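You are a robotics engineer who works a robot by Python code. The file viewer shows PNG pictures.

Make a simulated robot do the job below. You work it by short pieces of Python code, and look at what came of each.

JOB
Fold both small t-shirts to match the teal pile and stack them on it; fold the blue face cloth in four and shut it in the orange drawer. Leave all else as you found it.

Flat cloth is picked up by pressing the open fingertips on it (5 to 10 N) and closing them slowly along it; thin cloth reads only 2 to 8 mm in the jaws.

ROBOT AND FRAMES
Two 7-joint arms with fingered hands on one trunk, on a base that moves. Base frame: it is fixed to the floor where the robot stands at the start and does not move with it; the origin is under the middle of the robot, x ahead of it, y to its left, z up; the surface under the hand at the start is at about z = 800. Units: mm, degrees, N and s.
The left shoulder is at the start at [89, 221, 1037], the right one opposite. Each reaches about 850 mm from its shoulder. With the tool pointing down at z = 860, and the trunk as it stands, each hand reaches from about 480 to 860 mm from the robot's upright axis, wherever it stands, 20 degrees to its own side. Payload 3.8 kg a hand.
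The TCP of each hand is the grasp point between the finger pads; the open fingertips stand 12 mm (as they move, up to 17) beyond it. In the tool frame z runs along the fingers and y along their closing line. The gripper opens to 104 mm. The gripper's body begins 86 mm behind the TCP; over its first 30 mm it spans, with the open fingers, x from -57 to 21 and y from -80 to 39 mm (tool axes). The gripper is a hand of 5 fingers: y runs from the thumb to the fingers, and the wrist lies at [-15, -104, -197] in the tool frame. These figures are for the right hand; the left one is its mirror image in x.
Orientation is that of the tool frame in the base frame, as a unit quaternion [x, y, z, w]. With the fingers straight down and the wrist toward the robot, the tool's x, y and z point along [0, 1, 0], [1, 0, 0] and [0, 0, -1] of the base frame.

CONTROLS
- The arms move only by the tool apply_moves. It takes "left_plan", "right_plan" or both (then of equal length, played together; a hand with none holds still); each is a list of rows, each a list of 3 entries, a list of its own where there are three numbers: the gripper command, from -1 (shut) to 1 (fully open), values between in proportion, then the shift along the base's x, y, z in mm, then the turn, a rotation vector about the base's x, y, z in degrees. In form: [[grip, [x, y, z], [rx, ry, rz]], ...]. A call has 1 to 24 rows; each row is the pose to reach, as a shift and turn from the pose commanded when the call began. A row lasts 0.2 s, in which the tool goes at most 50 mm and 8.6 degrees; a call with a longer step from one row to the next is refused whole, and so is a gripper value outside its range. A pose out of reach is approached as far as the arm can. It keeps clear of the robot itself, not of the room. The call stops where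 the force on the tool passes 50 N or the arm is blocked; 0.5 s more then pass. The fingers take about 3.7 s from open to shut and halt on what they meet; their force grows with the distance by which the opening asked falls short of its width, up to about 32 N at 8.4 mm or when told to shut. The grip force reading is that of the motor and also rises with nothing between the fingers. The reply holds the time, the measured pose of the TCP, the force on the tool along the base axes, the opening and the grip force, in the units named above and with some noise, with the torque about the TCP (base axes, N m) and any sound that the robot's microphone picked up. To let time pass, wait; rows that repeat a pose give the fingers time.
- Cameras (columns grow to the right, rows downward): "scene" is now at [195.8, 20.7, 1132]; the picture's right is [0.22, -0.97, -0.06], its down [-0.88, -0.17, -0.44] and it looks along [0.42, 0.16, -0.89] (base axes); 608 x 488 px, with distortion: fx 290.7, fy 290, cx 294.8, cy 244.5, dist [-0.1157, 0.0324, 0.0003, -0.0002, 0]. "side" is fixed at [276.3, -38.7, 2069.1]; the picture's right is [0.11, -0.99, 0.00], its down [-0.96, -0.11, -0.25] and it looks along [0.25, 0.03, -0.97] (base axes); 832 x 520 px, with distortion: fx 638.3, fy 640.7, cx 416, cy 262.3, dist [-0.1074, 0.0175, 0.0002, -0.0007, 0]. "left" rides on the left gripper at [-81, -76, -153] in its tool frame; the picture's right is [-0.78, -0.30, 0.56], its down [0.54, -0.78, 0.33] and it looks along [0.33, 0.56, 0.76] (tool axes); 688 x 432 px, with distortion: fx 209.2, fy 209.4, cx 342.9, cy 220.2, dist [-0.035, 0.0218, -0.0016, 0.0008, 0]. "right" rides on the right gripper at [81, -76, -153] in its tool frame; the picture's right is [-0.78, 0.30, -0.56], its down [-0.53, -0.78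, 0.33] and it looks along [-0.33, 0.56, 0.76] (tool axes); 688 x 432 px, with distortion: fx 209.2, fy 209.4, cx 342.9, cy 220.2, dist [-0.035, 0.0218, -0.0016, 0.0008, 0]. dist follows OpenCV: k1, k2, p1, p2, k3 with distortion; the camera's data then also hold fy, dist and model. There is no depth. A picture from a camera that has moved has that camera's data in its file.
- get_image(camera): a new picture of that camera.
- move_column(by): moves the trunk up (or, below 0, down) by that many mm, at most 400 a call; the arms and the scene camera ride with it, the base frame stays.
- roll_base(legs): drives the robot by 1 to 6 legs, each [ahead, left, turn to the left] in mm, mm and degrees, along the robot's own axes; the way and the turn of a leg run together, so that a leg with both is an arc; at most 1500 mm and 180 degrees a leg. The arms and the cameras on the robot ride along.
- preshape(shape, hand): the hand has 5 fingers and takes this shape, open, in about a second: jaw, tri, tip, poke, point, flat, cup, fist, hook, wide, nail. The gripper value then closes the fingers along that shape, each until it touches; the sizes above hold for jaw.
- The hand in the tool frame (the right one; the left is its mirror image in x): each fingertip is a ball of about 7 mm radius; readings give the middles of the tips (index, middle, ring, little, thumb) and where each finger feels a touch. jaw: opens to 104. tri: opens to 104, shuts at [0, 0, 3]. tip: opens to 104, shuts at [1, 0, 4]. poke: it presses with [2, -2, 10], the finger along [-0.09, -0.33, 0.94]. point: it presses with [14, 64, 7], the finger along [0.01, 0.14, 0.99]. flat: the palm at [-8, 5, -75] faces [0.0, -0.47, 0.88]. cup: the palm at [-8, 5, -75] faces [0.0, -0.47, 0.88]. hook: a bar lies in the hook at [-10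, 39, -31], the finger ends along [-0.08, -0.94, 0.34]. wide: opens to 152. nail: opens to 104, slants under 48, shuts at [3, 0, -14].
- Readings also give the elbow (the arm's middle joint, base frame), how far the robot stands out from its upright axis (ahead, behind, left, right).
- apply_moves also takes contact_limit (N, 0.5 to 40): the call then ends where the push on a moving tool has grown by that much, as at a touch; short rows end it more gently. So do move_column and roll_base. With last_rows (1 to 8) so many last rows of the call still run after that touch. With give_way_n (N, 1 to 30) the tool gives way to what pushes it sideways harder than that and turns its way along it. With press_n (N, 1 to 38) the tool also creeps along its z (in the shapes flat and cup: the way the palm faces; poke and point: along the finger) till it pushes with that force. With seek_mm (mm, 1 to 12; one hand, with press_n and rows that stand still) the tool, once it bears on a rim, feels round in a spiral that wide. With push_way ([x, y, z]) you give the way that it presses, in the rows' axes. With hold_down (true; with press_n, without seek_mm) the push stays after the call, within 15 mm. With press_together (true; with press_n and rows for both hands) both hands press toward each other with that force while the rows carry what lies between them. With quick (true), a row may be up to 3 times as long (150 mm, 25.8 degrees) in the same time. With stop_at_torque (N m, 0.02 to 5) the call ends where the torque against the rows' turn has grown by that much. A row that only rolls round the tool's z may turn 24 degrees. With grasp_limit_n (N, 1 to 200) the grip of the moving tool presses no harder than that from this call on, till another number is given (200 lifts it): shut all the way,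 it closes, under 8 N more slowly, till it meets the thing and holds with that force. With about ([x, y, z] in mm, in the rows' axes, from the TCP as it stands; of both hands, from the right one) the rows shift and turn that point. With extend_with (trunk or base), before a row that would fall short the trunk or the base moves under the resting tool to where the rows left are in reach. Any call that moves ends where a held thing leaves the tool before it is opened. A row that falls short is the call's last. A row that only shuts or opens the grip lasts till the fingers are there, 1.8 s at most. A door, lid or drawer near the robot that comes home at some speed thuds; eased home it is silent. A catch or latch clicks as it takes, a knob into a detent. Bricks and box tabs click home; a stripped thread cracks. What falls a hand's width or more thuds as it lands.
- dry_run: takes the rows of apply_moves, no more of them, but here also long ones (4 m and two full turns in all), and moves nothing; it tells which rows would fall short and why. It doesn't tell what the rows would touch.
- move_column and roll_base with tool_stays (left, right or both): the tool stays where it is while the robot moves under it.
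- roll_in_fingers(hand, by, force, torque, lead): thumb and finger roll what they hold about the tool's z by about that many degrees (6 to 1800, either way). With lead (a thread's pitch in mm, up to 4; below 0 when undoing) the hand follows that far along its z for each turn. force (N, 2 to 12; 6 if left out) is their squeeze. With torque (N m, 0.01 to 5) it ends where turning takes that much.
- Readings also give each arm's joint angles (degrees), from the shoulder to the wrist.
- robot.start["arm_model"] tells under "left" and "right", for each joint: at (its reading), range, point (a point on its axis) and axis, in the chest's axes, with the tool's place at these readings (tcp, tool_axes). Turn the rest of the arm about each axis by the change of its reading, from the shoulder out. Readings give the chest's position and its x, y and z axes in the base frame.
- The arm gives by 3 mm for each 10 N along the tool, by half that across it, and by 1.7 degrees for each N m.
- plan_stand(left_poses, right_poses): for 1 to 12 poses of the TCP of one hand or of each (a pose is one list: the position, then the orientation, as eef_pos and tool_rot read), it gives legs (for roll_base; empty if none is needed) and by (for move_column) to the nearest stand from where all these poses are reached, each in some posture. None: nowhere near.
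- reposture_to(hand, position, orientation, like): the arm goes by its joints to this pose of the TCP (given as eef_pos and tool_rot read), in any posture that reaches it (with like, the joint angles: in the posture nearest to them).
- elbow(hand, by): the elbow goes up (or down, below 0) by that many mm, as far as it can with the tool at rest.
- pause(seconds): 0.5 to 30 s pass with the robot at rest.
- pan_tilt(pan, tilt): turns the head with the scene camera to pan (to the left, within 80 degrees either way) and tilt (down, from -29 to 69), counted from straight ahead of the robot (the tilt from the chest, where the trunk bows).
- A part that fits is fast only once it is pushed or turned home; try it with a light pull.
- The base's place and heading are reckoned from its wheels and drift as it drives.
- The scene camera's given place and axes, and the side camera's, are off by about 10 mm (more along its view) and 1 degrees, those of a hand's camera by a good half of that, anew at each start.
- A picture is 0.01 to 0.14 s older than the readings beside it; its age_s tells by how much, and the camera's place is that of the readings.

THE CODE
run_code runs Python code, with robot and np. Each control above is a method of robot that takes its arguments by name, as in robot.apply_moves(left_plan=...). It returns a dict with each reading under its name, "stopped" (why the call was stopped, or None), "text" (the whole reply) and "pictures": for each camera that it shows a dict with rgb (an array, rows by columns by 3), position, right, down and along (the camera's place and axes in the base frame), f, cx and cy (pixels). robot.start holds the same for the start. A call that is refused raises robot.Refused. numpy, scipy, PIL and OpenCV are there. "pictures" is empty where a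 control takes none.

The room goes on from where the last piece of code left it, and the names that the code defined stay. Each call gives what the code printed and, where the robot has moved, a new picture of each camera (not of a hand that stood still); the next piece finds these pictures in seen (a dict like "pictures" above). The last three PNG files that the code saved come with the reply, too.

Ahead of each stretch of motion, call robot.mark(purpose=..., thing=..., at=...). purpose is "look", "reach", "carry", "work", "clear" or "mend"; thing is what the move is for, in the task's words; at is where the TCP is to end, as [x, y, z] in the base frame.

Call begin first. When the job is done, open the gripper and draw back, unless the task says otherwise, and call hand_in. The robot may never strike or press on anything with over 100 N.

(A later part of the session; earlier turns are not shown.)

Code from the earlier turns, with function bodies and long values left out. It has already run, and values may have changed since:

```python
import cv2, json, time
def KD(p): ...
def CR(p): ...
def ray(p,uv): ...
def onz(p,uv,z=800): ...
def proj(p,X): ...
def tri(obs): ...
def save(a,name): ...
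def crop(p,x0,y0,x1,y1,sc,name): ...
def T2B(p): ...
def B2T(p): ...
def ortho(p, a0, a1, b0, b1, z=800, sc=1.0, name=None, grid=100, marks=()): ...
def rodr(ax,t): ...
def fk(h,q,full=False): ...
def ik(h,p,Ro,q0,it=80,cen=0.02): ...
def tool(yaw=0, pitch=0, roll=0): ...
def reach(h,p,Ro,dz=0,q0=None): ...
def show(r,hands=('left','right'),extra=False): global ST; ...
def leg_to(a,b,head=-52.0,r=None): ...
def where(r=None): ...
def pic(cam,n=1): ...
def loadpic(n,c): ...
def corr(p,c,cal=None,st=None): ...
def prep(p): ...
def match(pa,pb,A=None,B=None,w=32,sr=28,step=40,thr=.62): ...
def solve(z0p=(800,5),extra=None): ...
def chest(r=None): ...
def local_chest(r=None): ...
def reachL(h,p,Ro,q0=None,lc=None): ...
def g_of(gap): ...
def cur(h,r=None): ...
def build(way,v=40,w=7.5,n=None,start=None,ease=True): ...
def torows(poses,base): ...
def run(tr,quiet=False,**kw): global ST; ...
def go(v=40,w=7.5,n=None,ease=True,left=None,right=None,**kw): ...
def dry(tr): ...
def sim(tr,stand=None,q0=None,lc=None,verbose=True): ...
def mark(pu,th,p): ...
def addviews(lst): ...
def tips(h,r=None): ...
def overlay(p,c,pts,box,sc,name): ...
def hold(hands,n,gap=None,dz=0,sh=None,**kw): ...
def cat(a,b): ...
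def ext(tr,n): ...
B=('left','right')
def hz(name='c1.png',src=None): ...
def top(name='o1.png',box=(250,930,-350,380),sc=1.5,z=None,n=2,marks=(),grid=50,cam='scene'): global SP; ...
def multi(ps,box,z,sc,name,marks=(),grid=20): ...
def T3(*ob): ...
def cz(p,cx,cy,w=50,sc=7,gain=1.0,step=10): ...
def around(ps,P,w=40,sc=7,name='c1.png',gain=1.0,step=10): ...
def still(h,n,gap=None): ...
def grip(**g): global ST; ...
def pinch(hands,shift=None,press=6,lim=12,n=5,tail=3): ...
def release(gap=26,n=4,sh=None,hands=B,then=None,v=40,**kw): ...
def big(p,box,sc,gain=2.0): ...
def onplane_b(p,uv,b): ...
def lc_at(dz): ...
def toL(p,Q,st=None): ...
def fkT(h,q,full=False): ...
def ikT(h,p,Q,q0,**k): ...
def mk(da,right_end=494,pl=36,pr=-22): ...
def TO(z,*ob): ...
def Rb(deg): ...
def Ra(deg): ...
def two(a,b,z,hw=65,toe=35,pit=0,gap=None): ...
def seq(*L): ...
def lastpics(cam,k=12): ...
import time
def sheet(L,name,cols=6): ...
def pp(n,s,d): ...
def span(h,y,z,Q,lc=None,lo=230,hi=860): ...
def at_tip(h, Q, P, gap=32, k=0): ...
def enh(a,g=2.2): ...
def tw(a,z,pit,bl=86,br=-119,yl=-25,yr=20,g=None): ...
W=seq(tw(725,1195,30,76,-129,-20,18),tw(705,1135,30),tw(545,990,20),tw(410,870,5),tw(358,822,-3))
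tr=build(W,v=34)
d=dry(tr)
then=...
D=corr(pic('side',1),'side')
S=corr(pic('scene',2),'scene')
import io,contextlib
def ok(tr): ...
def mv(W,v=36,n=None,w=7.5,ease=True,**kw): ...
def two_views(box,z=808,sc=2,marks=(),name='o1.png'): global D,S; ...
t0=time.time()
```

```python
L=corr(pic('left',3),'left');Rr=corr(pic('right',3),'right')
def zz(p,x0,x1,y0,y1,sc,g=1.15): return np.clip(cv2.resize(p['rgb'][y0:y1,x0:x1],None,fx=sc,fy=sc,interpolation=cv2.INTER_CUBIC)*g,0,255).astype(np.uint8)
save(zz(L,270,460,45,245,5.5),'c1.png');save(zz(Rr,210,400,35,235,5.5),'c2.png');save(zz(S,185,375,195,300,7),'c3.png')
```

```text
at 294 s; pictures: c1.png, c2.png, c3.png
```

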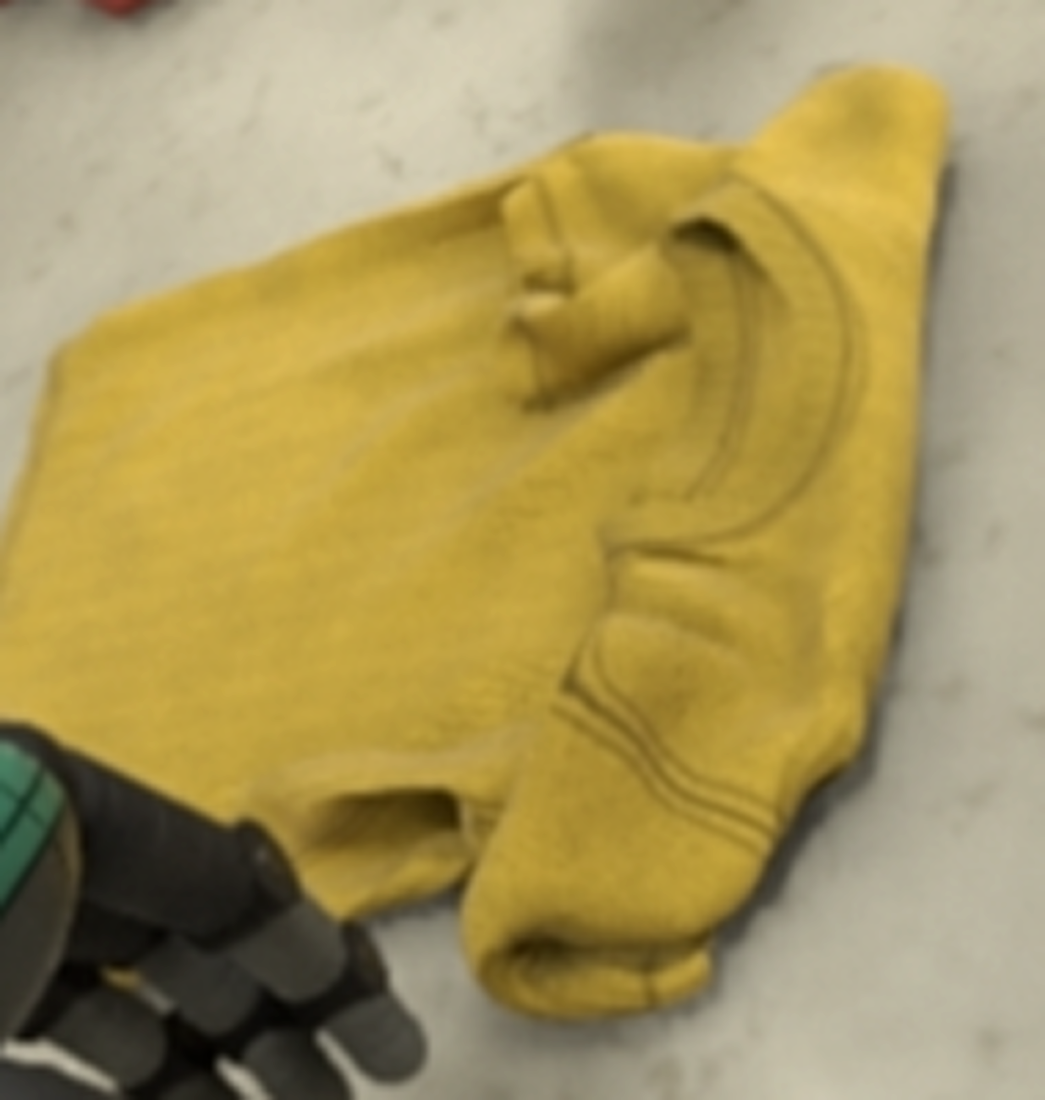

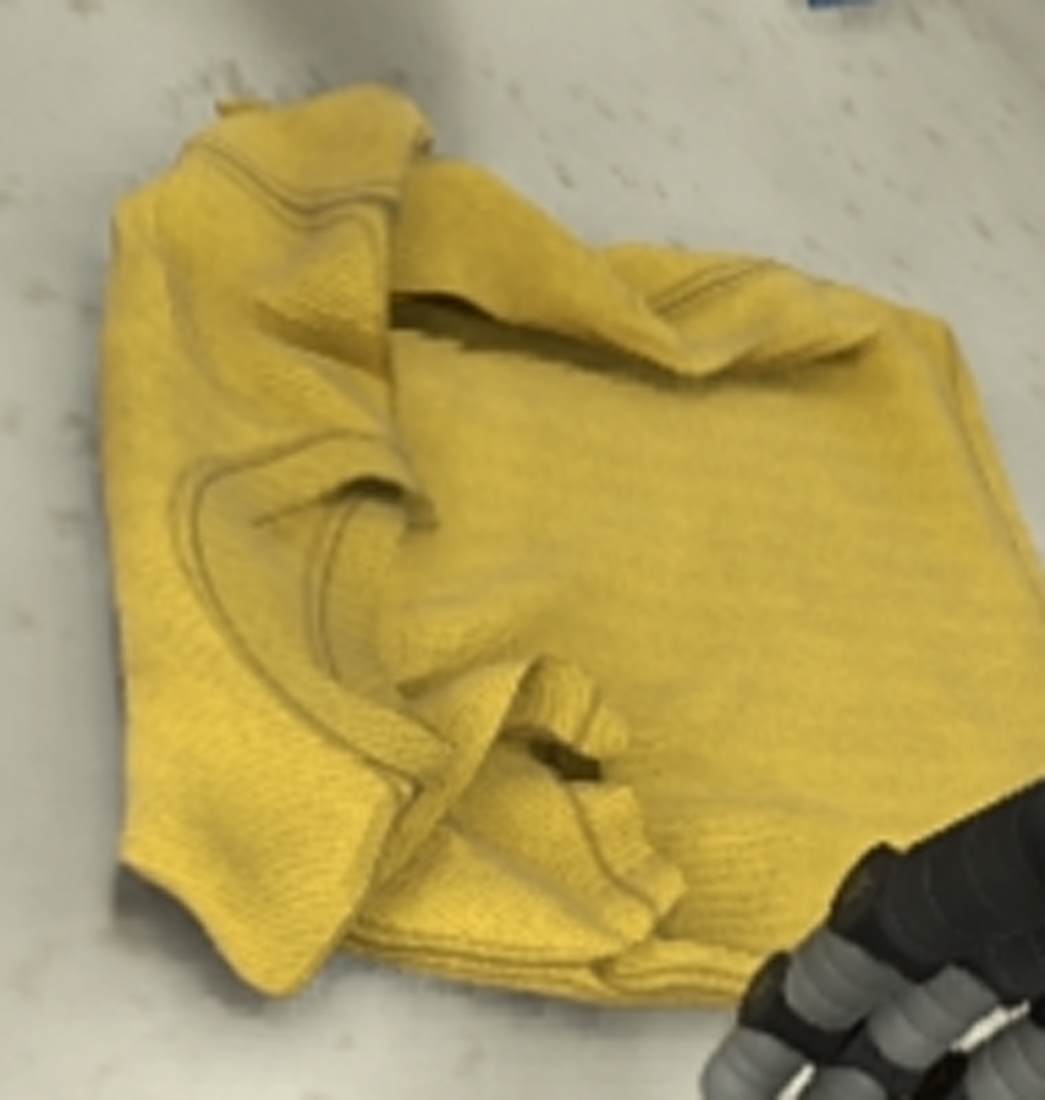

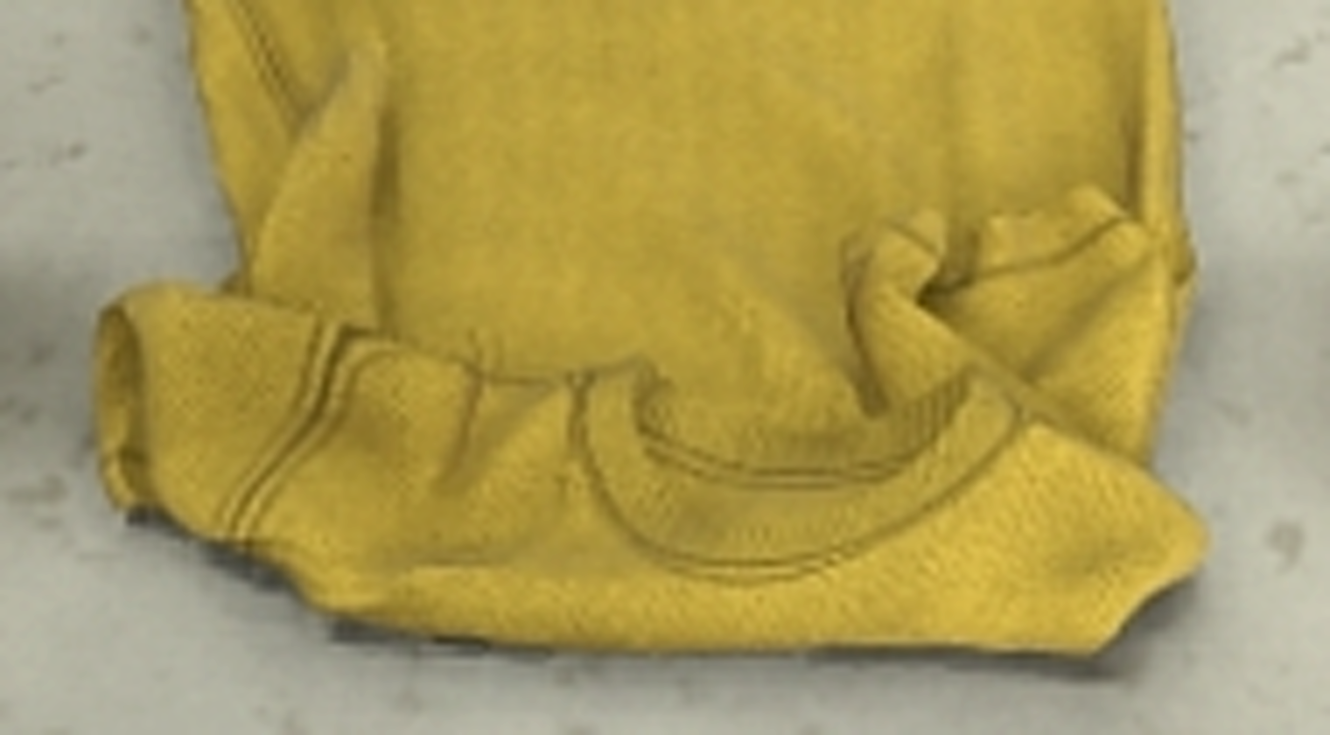

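```python
def pp(n,s,d,z=808): 
    X,e=TO(z,(S,s),(D,d));print(n,X,e);return X
pp('L collar tip',(421,2),(418,0));pp('R collar tip',(415,-86),(405,-92));pp('L shoulder',(432,80),(416,66));pp('cuff R bot',(478,-121),(467,-127));pp('cuff L',(379,134),(376,131))
def q_(n,*ob):
    X,e=T3(*ob);print(n,X,e);return X
q_('Lsh',(L,(270+565/5.5,45+688/5.5)),(Rr,(210+397/5.5,35+205/5.5)),(S,(185+340/7,195+325/7)))
q_('Ltip',(L,(270+607/5.5,45+545/5.5)),(S,(185+575/7,195+375/7)))
QL=tool(0,-24);QR=tool(15,-8)
a0=at_tip('left',QL,(408,18,814));a1=at_tip('left',QL,(305,18,812));print(a0,a1)
b0=at_tip('right',QR,(660,15,812),24);b1=b0+[42,0,0];print(b0,b1)
W=dict(left=[(a0+[5,30,55],tool(-15,-20),32),(a0,QL,32),(a1,QL,32)],right=[(b0+[-30,-30,60],QR,24),(b0,QR,24),(b1,QR,24)])
tr=build(W);dry(tr);sim(tr)
```

```text
L collar tip [416.6   1.2 815.6] [0.1, 0.1]
R collar tip [400.3 -84.7 834.7] [1.5, 1.5]
L shoulder [409.3  70.  845.8] [0.5, 0.5]
cuff R bot [ 461.6 -118.9  832. ] [2.2, 2.2]
cuff L [375.1 131.2 815.7] [0.1, 0.1]
Lsh [410.9  72.  841.9] [1.0, 0.4, 1.4]
Ltip [413.2  15.1 819.1] [3.8, 3.8]
[388.6  24.  827. ] [285.6  24.  825. ]
[643.9   4.5 818.6] [685.9   4.5 818.6]
every row is in reach
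left fingertips at the last pose, as now bent (base frame): [[202.0, -229.0, 811.0], [215.0, -219.0, 811.0], [229.0, -211.0, 815.0], [245.0, -207.0, 825.0], [180.0, -192.0, 831.0]]
right fingertips at the last pose, as now bent (base frame): [[447.0, -546.0, 811.0], [437.0, -560.0, 811.0], [428.0, -573.0, 815.0], [422.0, -588.0, 826.0], [407.0, -523.0, 819.0]]
left bad [] of 14 elbow min 1070 margin 4 q [ 75.  46. -95. 140.  51. -89.  95.]
right bad [] of 14 elbow min 1058 margin 17 q [ 79.  -5. -75.  34.  53. -58.  27.]
at 294 s; pictures: scene, side
```

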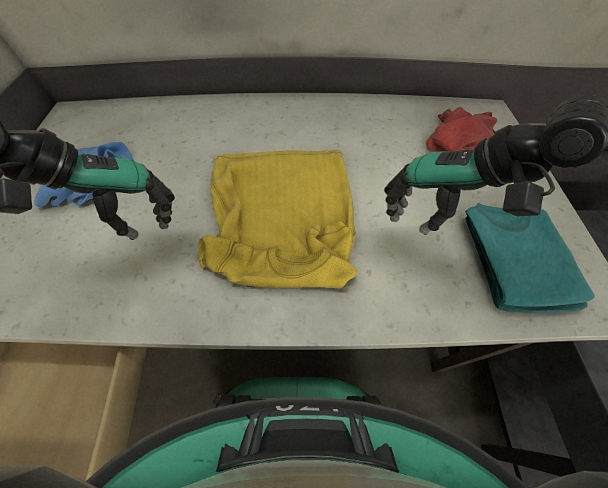

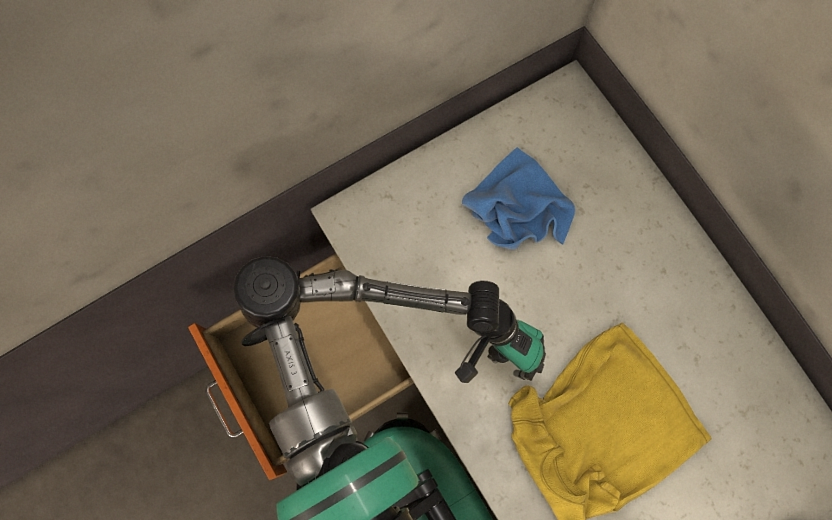

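```python
t0=time.time()
QL=tool(0,-28);QR=tool(15,-6)
a0=at_tip('left',QL,(432,20,817),56);a1=at_tip('left',QL,(305,20,815),56)
b0=at_tip('right',QR,(655,10,812),24);b1=b0+[45,0,0];print(a0,a1,b0,b1)
Wa=dict(left=[(a0+[5,40,70],tool(-15,-22),50),(a0+[3,0,30],QL,56),(a0,QL,56)],right=[(b0+[-70,-60,75],tool(25,-5),26),(b0+[-3,-2,25],QR,24),(b0+[0,0,1],QR,24)])
tr=build(Wa,v=38);tr2=build(dict(left=[(a1,QL)],right=[(b1,QR)]),v=16,start={h:tr[h][-1][:2] for h in B})
sim(cat(tr,tr2))
if ok(cat(tr,tr2)):
    mark('mend','yellow t-shirt',a0);r=run(tr)
    r=run(hold(['right'],3,dz=-1),press_n=5,hold_down=True);print(tips('left'),tips('right'));hz()
print(time.time()-t0)
```

```text
[403.  26. 837.] [276.  26. 835.] [638.7  -0.6 818. ] [683.7  -0.6 818. ]
left bad [] of 21 elbow min 1092 margin 4 q [ 82.  46. -98. 140.  59. -87.  96.]
right bad [] of 21 elbow min 1050 margin 16 q [ 77.  -1. -74.  42.  49. -58.  31.]
t 296.1 stopped None
left T [403.3  25.8 835.8] y [0.88, -0.01, -0.47] z [-0.47, 0.0, -0.88] F [ 0.1 -0.2  0.2] gap 55.4 gf 0.2 q [63.7, 39.6, -71.8, 116.8, 56.8, -94.2, 70.2] elb [ 273.5  342.1 1030.9]
right T [638.5  -0.  818.8] y [0.96, 0.25, -0.11] z [-0.1, -0.02, -0.99] F [ 0.7 -0.1 -0.1] gap 25.2 gf 0.0 q [75.1, 8.6, -77.5, 62.9, 46.0, -63.7, 43.1] elb [ 341.5 -279.6 1052. ]
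  | left joints allow a turn about the tool's z of: [160.0, -70.0]
  | right joints allow a turn about the tool's z of: [60.0, -60.0]
t 297.2 stopped None
right T [637.9  -0.  813.1] y [0.96, 0.25, -0.1] z [-0.1, -0.02, -0.99] F [ 1.3 -0.3  2.8] gap 25.2 gf 0.1 q [74.5, 8.6, -77.7, 62.8, 45.3, -62.9, 43.4] elb [ 340.3 -278.7 1049. ]
  | right_still pressing with: 5
  | right joints allow a turn about the tool's z of: [60.0, -60.0]
[[432.   19.8 816.4]
 [431.2  37.3 816.1]
 [434.9  52.7 818.9]
 [442.8  67.8 828.9]
 [370.1  26.2 850.7]] [[654.3  10.8 807.1]
 [658.1  -6.1 807.4]
 [663.7 -21.4 811. ]
 [671.5 -35.5 821.9]
 [618.2  -5.  812. ]]
13.300361394882202
at 297 s; pictures: scene, right, left, side, c1.png
```

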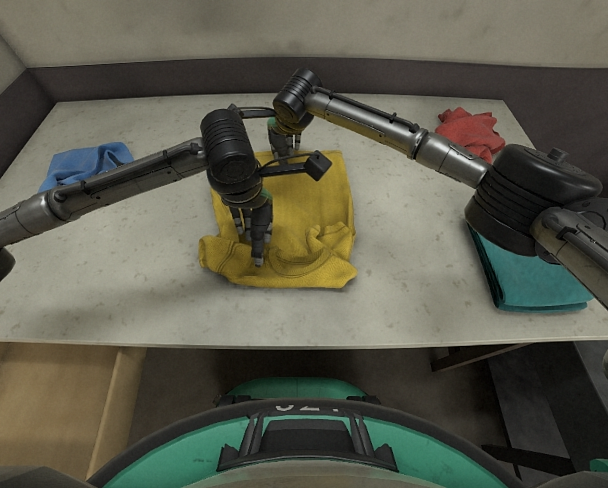

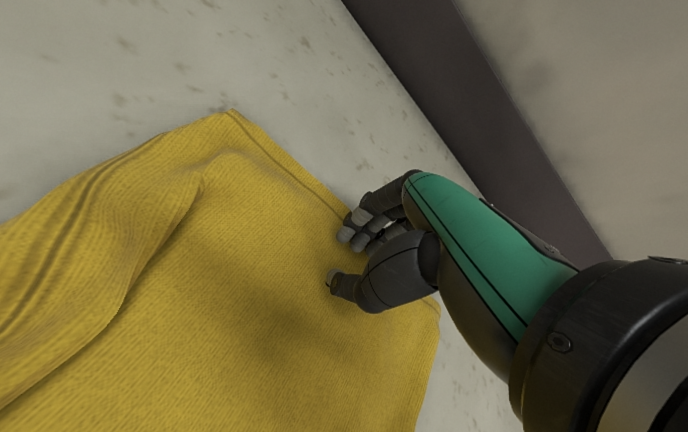

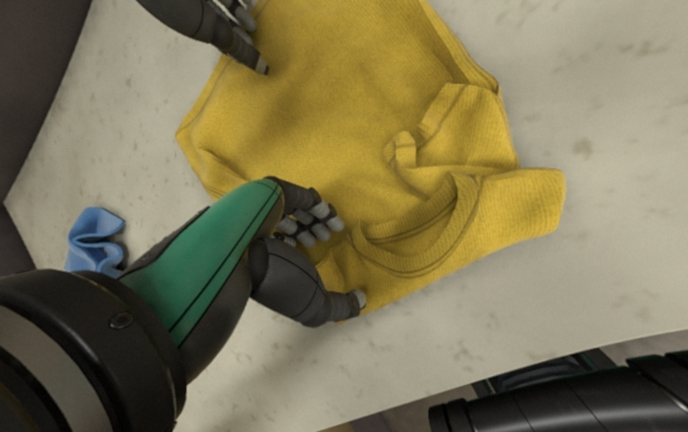

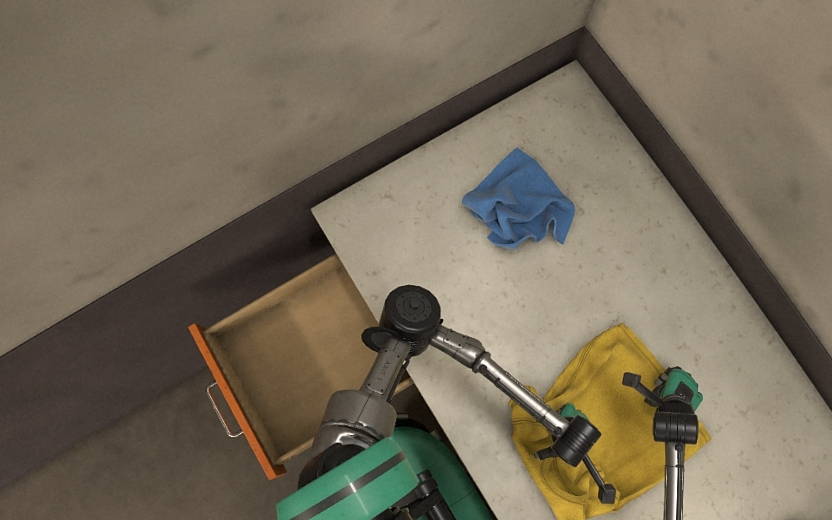

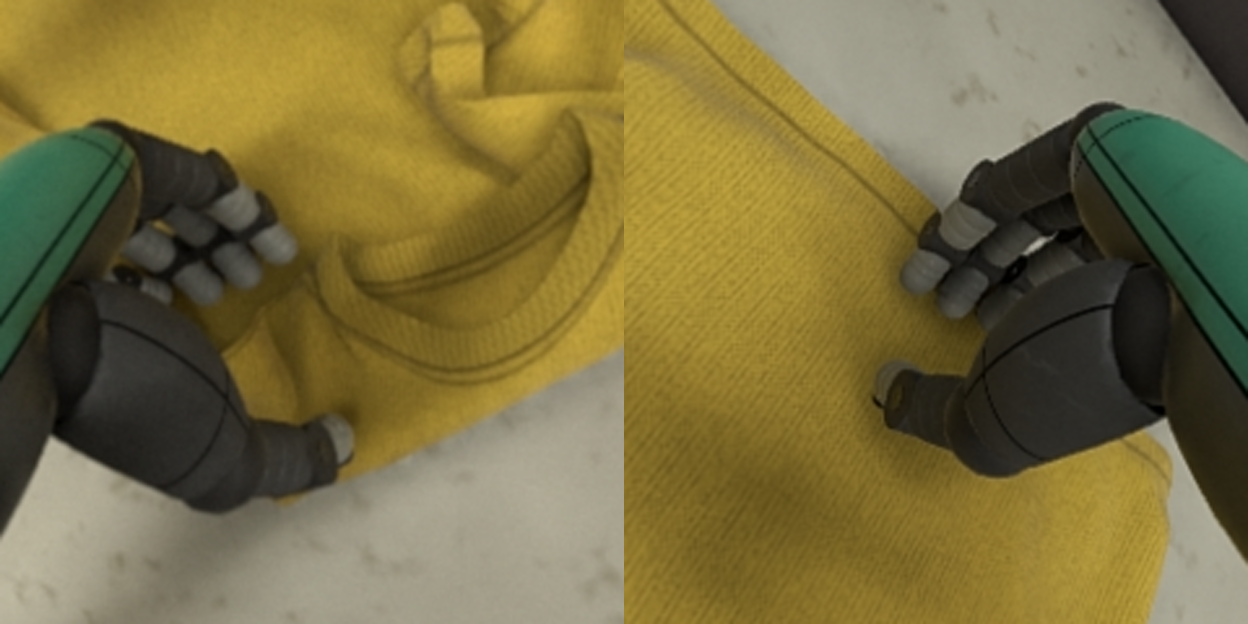

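```python
t0=time.time()
mark('mend','yellow t-shirt',a1)
pL,pR=cur('left')[0],cur('right')[0]
tr=build(dict(left=[(pL+[-14,0,-3],),([276,26,832.5],)],right=[(pR+[2,0,0],),(pR+[45,0,0],)]),v=15)
if ok(tr): r=run(tr)
print(time.time()-t0);two_views((240,760,-200,220),sc=1.8)
```

```text
t 299.8 stopped None
left T [275.3  26.3 832.7] y [0.88, -0.0, -0.47] z [-0.47, 0.0, -0.88] F [ 0.5 -0.2  0.2] gap 55.4 gf 0.0 q [56.8, 45.6, -77.0, 140.2, 49.7, -99.4, 86.5] elb [ 241.5  366.  1015.9]
right T [682.4   0.  813.5] y [0.96, 0.26, -0.1] z [-0.1, -0.02, -0.99] F [-1.1 -0.3  3.7] gap 26.3 gf 1.2 q [77.0, -0.6, -75.0, 42.4, 49.3, -57.3, 32.2] elb [ 344. -232. 1063.]
  | left joints allow a turn about the tool's z of: [250.0, -80.0]
  | right joints allow a turn about the tool's z of: [30.0, -30.0]
22.9367458820343
at 300 s; pictures: scene, right, left, side, o1.png
```

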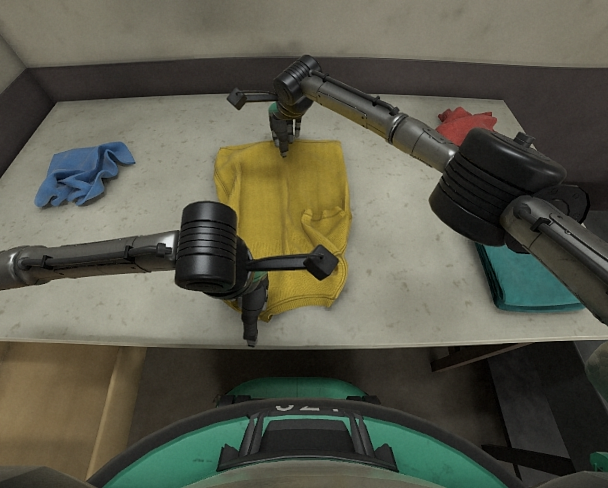

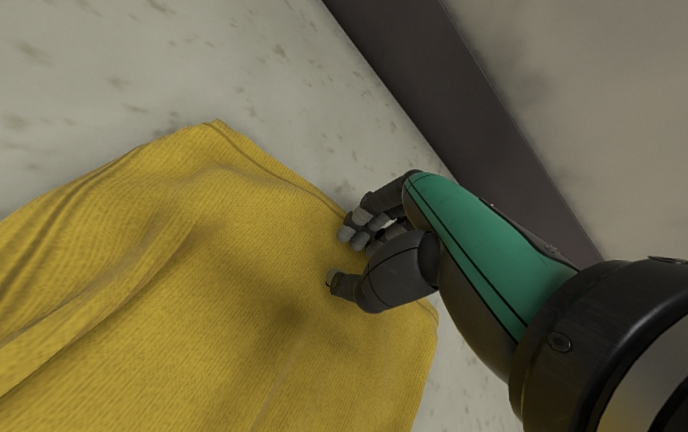

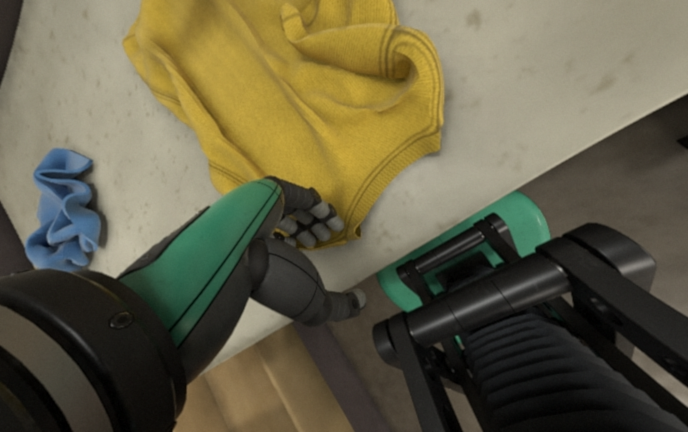

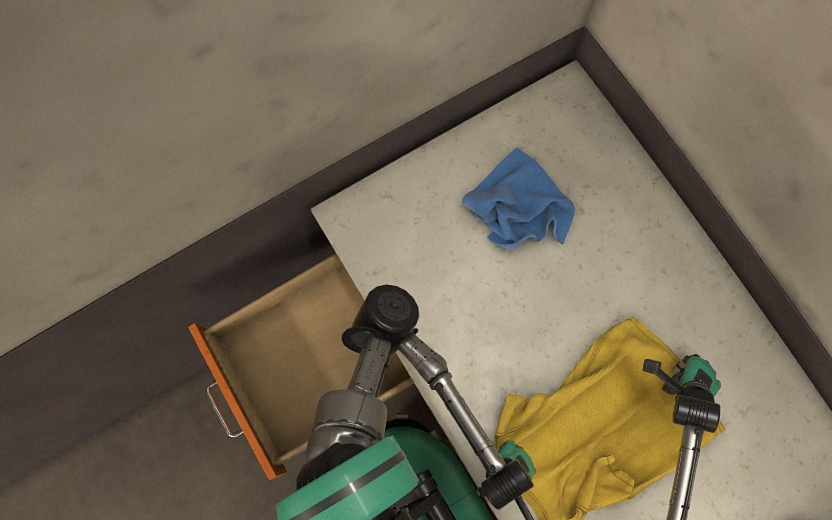

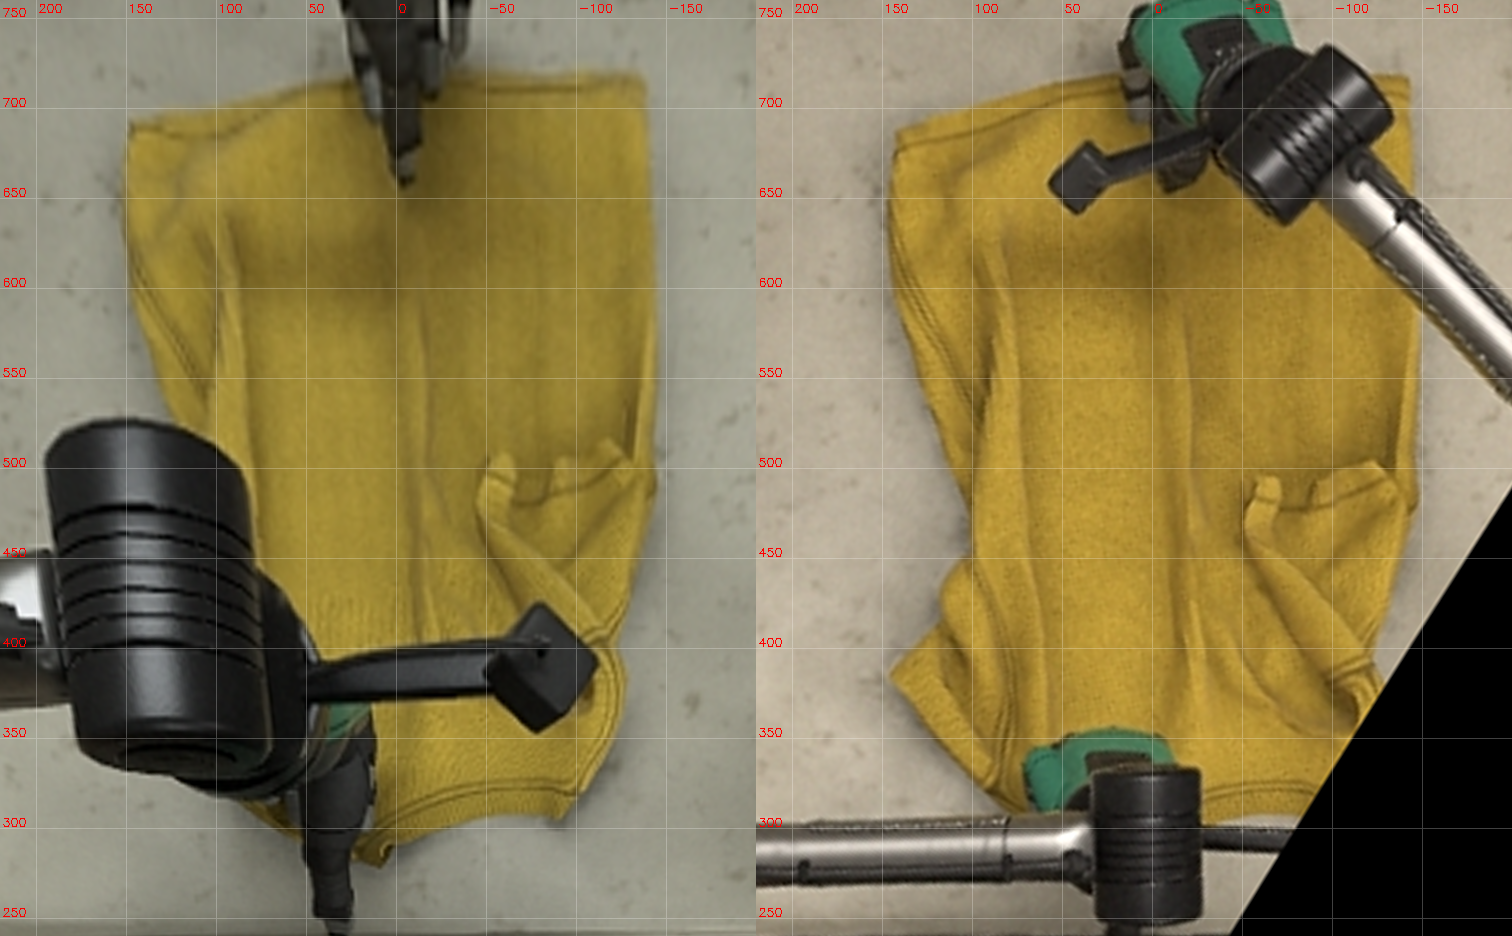

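```python
t0=time.time()
QL=tool(-80,-5);QR=tool(88,-26)
pl=np.array([372,116,820.]);s0=at_tip('right',QR,(452,-27,815),56);s1=at_tip('right',QR,(410,-225,813),56);print(s0,s1)
pL,pR=cur('left')[0],cur('right')[0]
Wa=dict(left=[(pL+[8,4,35],None,50),([345,105,880],tool(-55,-12),22),(pl+[0,0,28],QL,14),(pl,QL,12)],
        right=[(pR+[-10,-4,40],None,30),([540,-80,900],tool(62,-18),50),(s0+[0,0,38],QR,56),(s0,QR,56)])
tr=build(Wa,v=38)
tr2=build(dict(left=[(pl+[0,55,0],)],right=[(s1,)]),v=18,start={h:tr[h][-1][:2] for h in B});sim(cat(tr,tr2))
if ok(cat(tr,tr2)):
    mark('mend','yellow t-shirt',s0);r=run(tr)
    r=run(hold(['left'],4,dz=-1),press_n=5,hold_down=True);print(tips('left'),tips('right'));hz()
print(time.time()-t0)
```

```text
[457.  -56.9 833.9] [ 415.  -254.9  831.9]
left bad [] of 29 elbow min 1082 margin 0 q [ 47.  80. -61. 124.  94. -53. -46.]
right bad [] of 29 elbow min 1067 margin 25 q [ 74.  63. -81. 117.  81. -75. -35.]
t 303.7 stopped None
left T [373.2 116.1 820.2] y [0.17, -0.98, -0.09] z [-0.02, 0.09, -1.0] F [-1.5 -0.6  0.5] gap 12.9 gf 7.6 q [54.6, 71.8, -68.9, 126.3, 84.9, -53.8, -33.1] elb [ 159.9  446.3 1085.9]
right T [457.8 -57.1 831.5] y [0.03, 0.9, -0.44] z [-0.01, -0.44, -0.9] F [ 0.1  0.3 -0.8] gap 55.2 gf 0.0 q [74.1, 24.6, -79.6, 95.3, 72.4, -82.0, -19.7] elb [ 325.6 -359.6 1053. ]
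  | left joints allow a turn about the tool's z of: [180.0, -110.0]
  | right joints allow a turn about the tool's z of: [130.0, -110.0]
t 305.1 stopped None
left T [372.7 115.6 816.2] y [0.18, -0.98, -0.09] z [-0.02, 0.09, -1.0] F [-1.3 -0.9  4.3] gap 6.2 gf 0.7 q [54.1, 71.6, -69.1, 126.0, 84.3, -53.3, -33.1] elb [ 159.2  445.6 1085.1]
  | left_still pressing with: 5
  | left joints allow a turn about the tool's z of: [180.0, -110.0]
[[368.5 106.1 811.3]
 [385.4 107.4 811.7]
 [400.3 115.  815.4]
 [415.8 114.  827.3]
 [370.8 124.5 813.9]] [[453.3 -27.4 812.8]
 [469.8 -28.5 812.7]
 [486.3 -27.1 816.5]
 [501.2 -20.1 826.6]
 [456.1 -90.7 845.3]]
24.50978922843933
at 305 s; pictures: scene, right, left, side, c1.png
```

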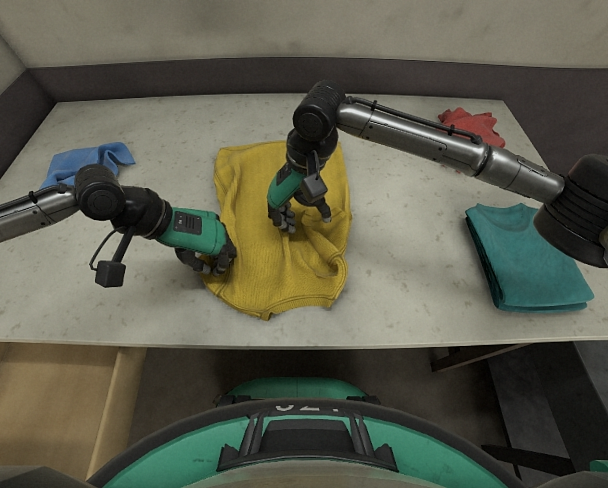

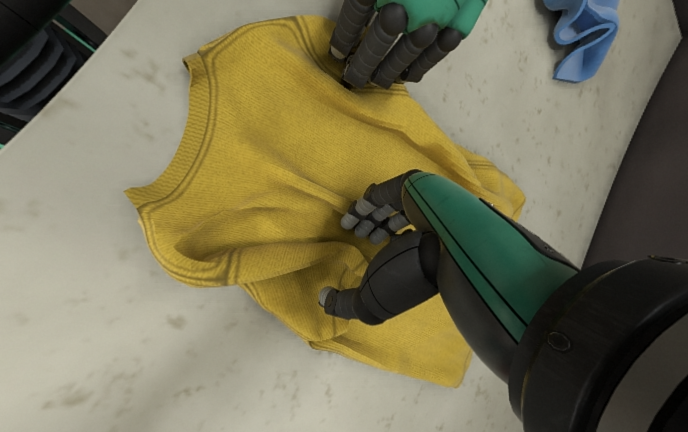

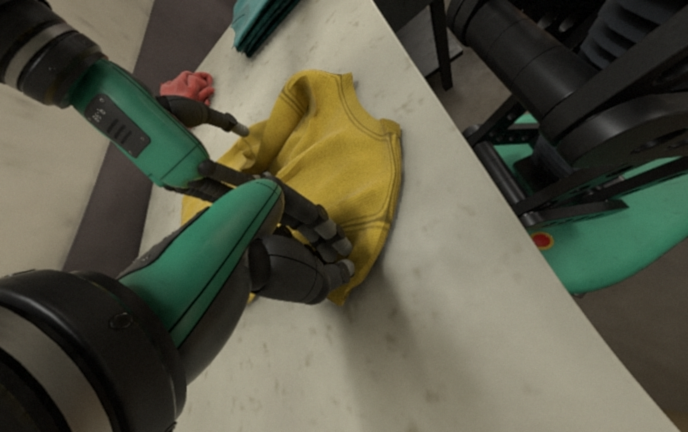

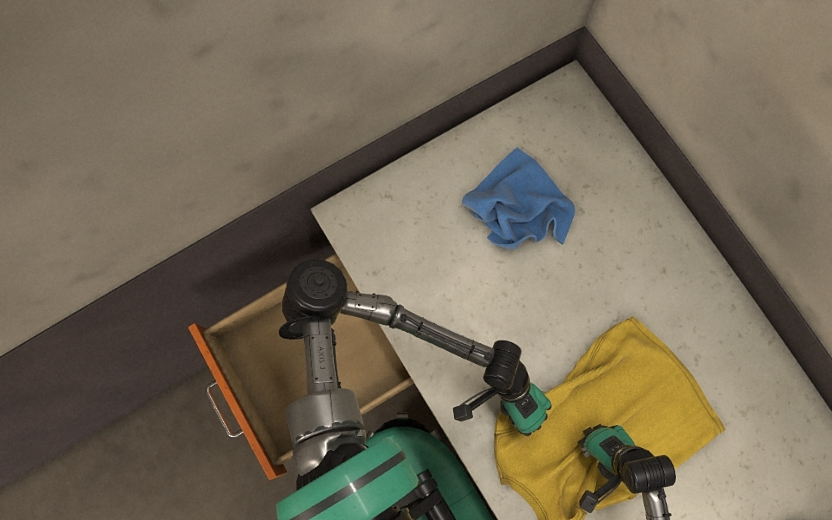

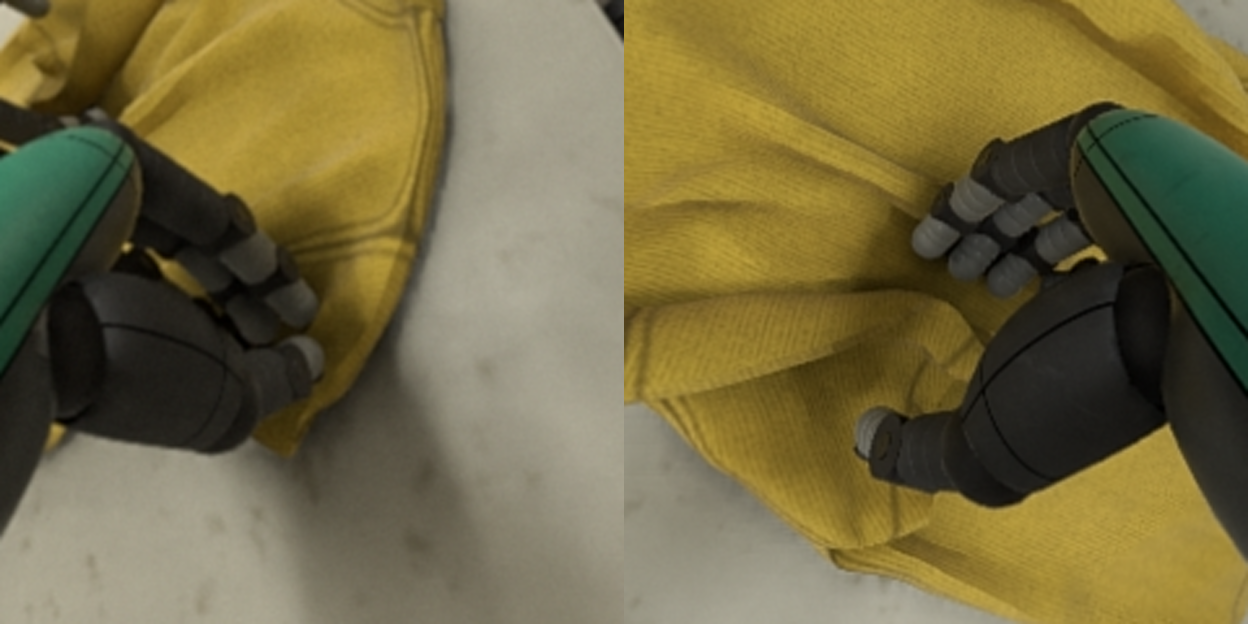

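```python
t0=time.time()
pL,pR=cur('left')[0],cur('right')[0]
mark('mend','yellow t-shirt',(425,-235,832))
tr=build(dict(left=[(pL+[0,4,0],),(pL+[3,30,0],),(pL+[8,62,0],)],right=[(pR+[-2,-25,0],),([440,-150,831.5],),([425,-235,831],)]),v=16)
if ok(tr): r=run(tr)
print(time.time()-t0);two_views((240,760,-270,250),sc=1.6)
```

```text
t 308.2 stopped None
left T [380.5 177.4 816.5] y [0.18, -0.98, -0.09] z [-0.01, 0.09, -1.0] F [-1.7 -1.7  3.5] gap 6.2 gf 0.4 q [52.2, 79.8, -66.8, 122.3, 95.8, -52.1, -47.8] elb [ 129.4  459.7 1110.1]
right T [ 424.  -235.1  831.2] y [0.03, 0.9, -0.44] z [-0.01, -0.44, -0.9] F [ 0.5  0.1 -1.1] gap 55.2 gf 0.1 q [69.0, 57.8, -75.5, 114.8, 78.3, -78.1, -33.0] elb [ 230.5 -496.1 1078.9]
  | left joints allow a turn about the tool's z of: [170.0, -130.0]
  | right joints allow a turn about the tool's z of: [110.0, -160.0]
28.020967721939087
at 308 s; pictures: scene, right, left, side, o1.png
```

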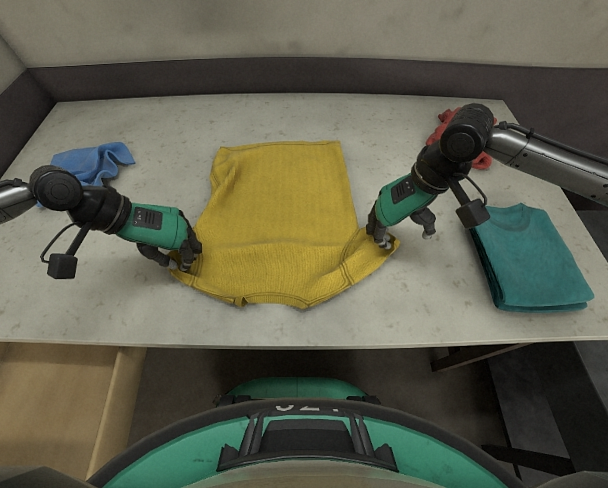

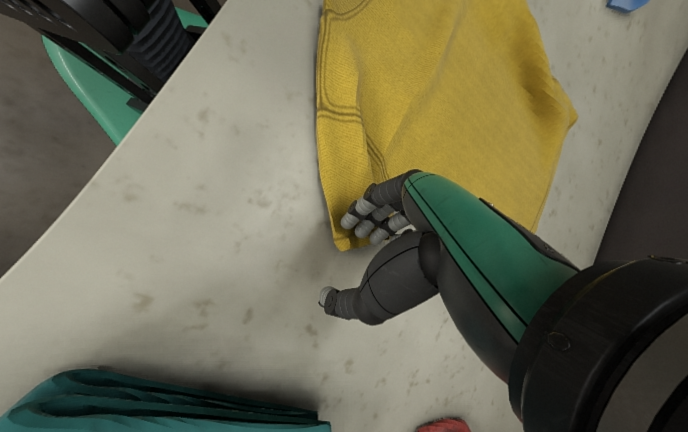

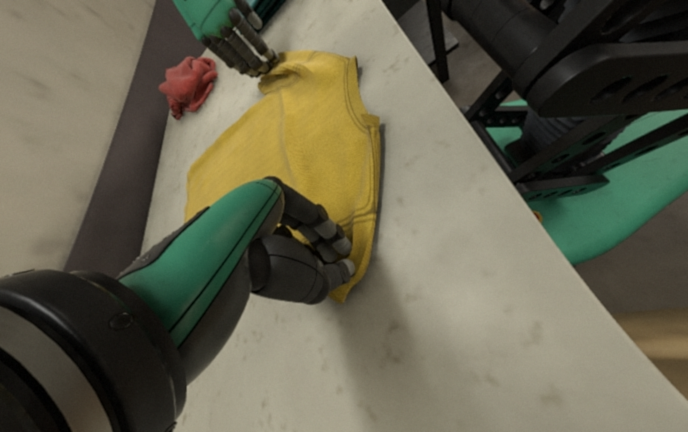

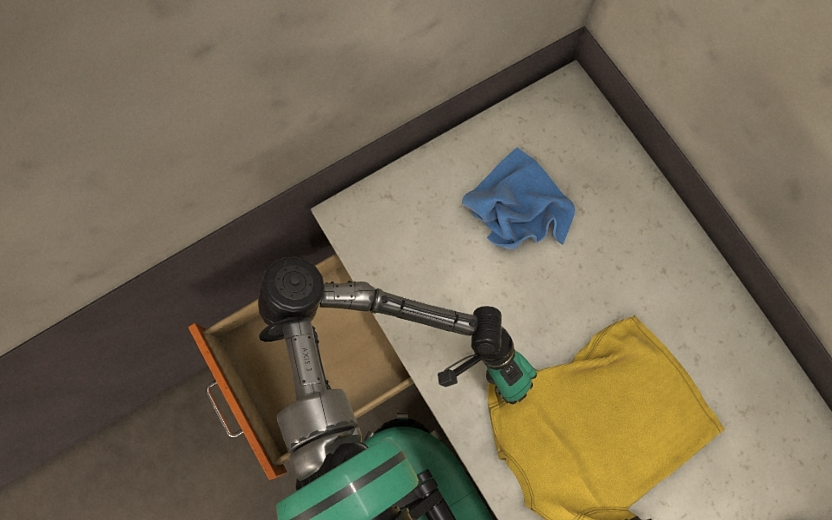

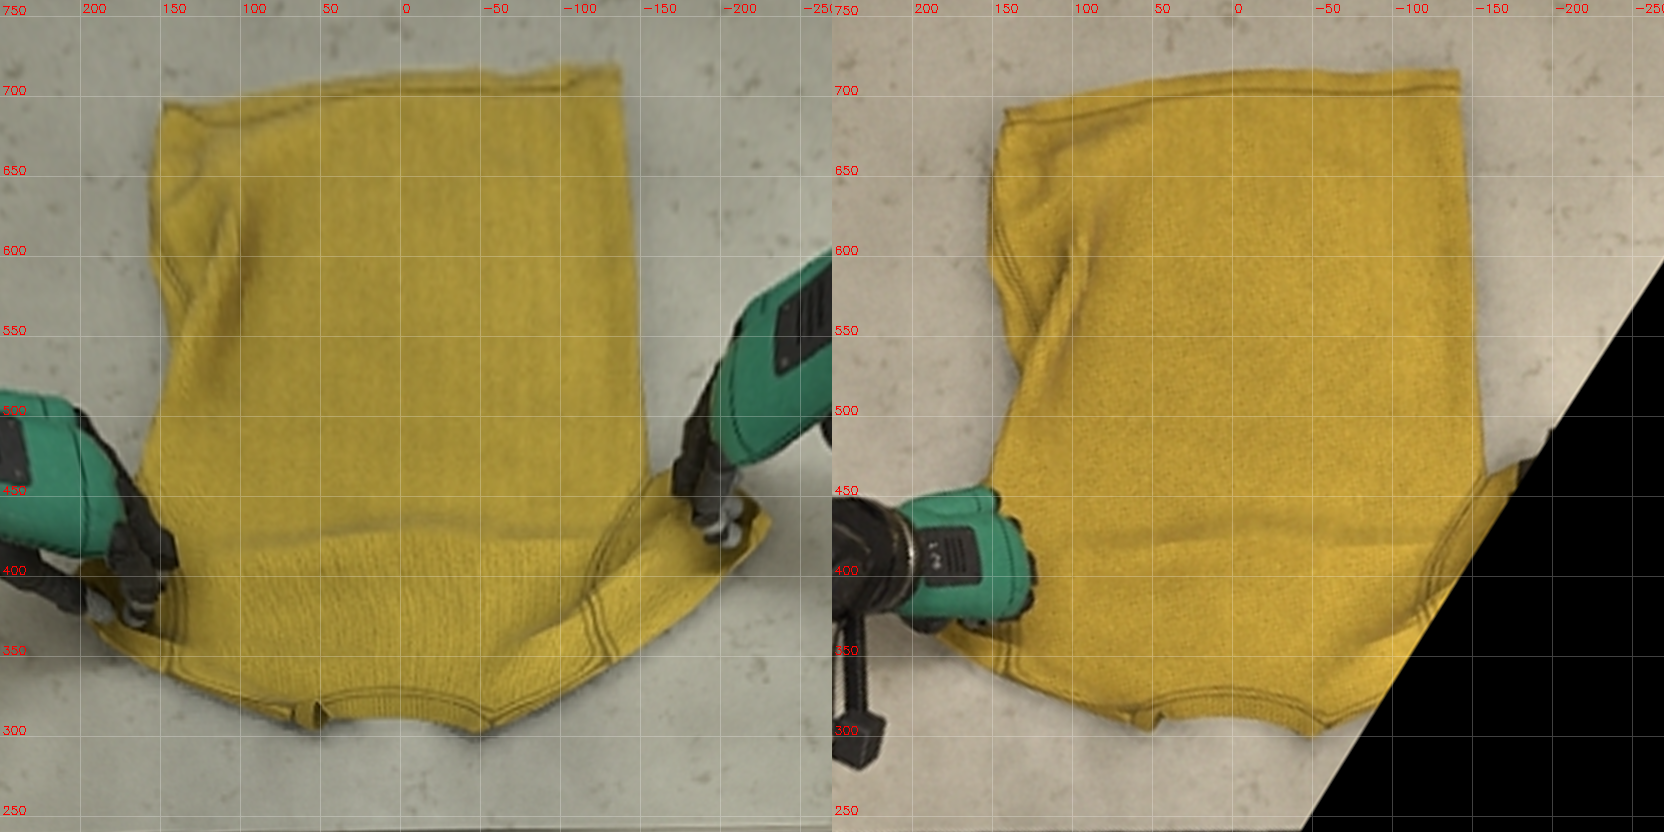

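```python
def pth(h,pts,start):
    return build({h:pts},v=20,start={h:start})
def chk(stand,plans):
    for h,pts in plans.items():
        tr=build({h:pts},v=25);q=sim(tr,stand=stand)
stand=(50,5,0)
print('B');chk(stand,dict(
 left=[([500,170,880],tool(-75)),([677,120,815],Rb(8)@tool(-72)),([712,135,830],Rb(12)@tool(-72,0)),([712,100,850],Rb(12)@tool(-72,-15)),([712,62,825],Rb(12)@tool(-72,-38))],
 right=[([420,-100,890],tool(88,-10)),([392,172,815],tool(90)),([392,110,860],tool(90,15)),([392,40,825],tool(90,35))]))
print("B'");chk(stand,dict(
 right=[([550,-170,880],tool(75)),([700,-115,815],Rb(10)@tool(72)),([712,-125,830],Rb(12)@tool(72,0)),([712,-95,850],Rb(12)@tool(72,-15)),([712,-56,825],Rb(12)@tool(72,-38))],
 left=[([420,100,890],tool(-88,-10)),([410,-185,815],tool(-90)),([410,-110,880],tool(-90,15)),([410,-10,825],tool(-90,35))]))
save(zz(S,165,405,130,320,5.5),'c1.png');save(zz(D,480,730,300,520,5),'c2.png')
```

```text
B
left bad [(21, 3), (22, 12)] of 23 elbow min 1024 margin 5 q [ 85. -14. -73.   7.  63. -70. -49.]
right bad [] of 27 elbow min 925 margin 20 q [ 19.  38. -41. 113.  97. -49. -67.]
B'
right bad [(20, 4), (21, 13)] of 22 elbow min 1026 margin 5 q [ 85. -14. -73.   7.  63. -69. -49.]
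left bad [] of 29 elbow min 917 margin 14 q [ 16.  35. -33. 110.  98. -56. -70.]
at 308 s; pictures: c1.png, c2.png
```

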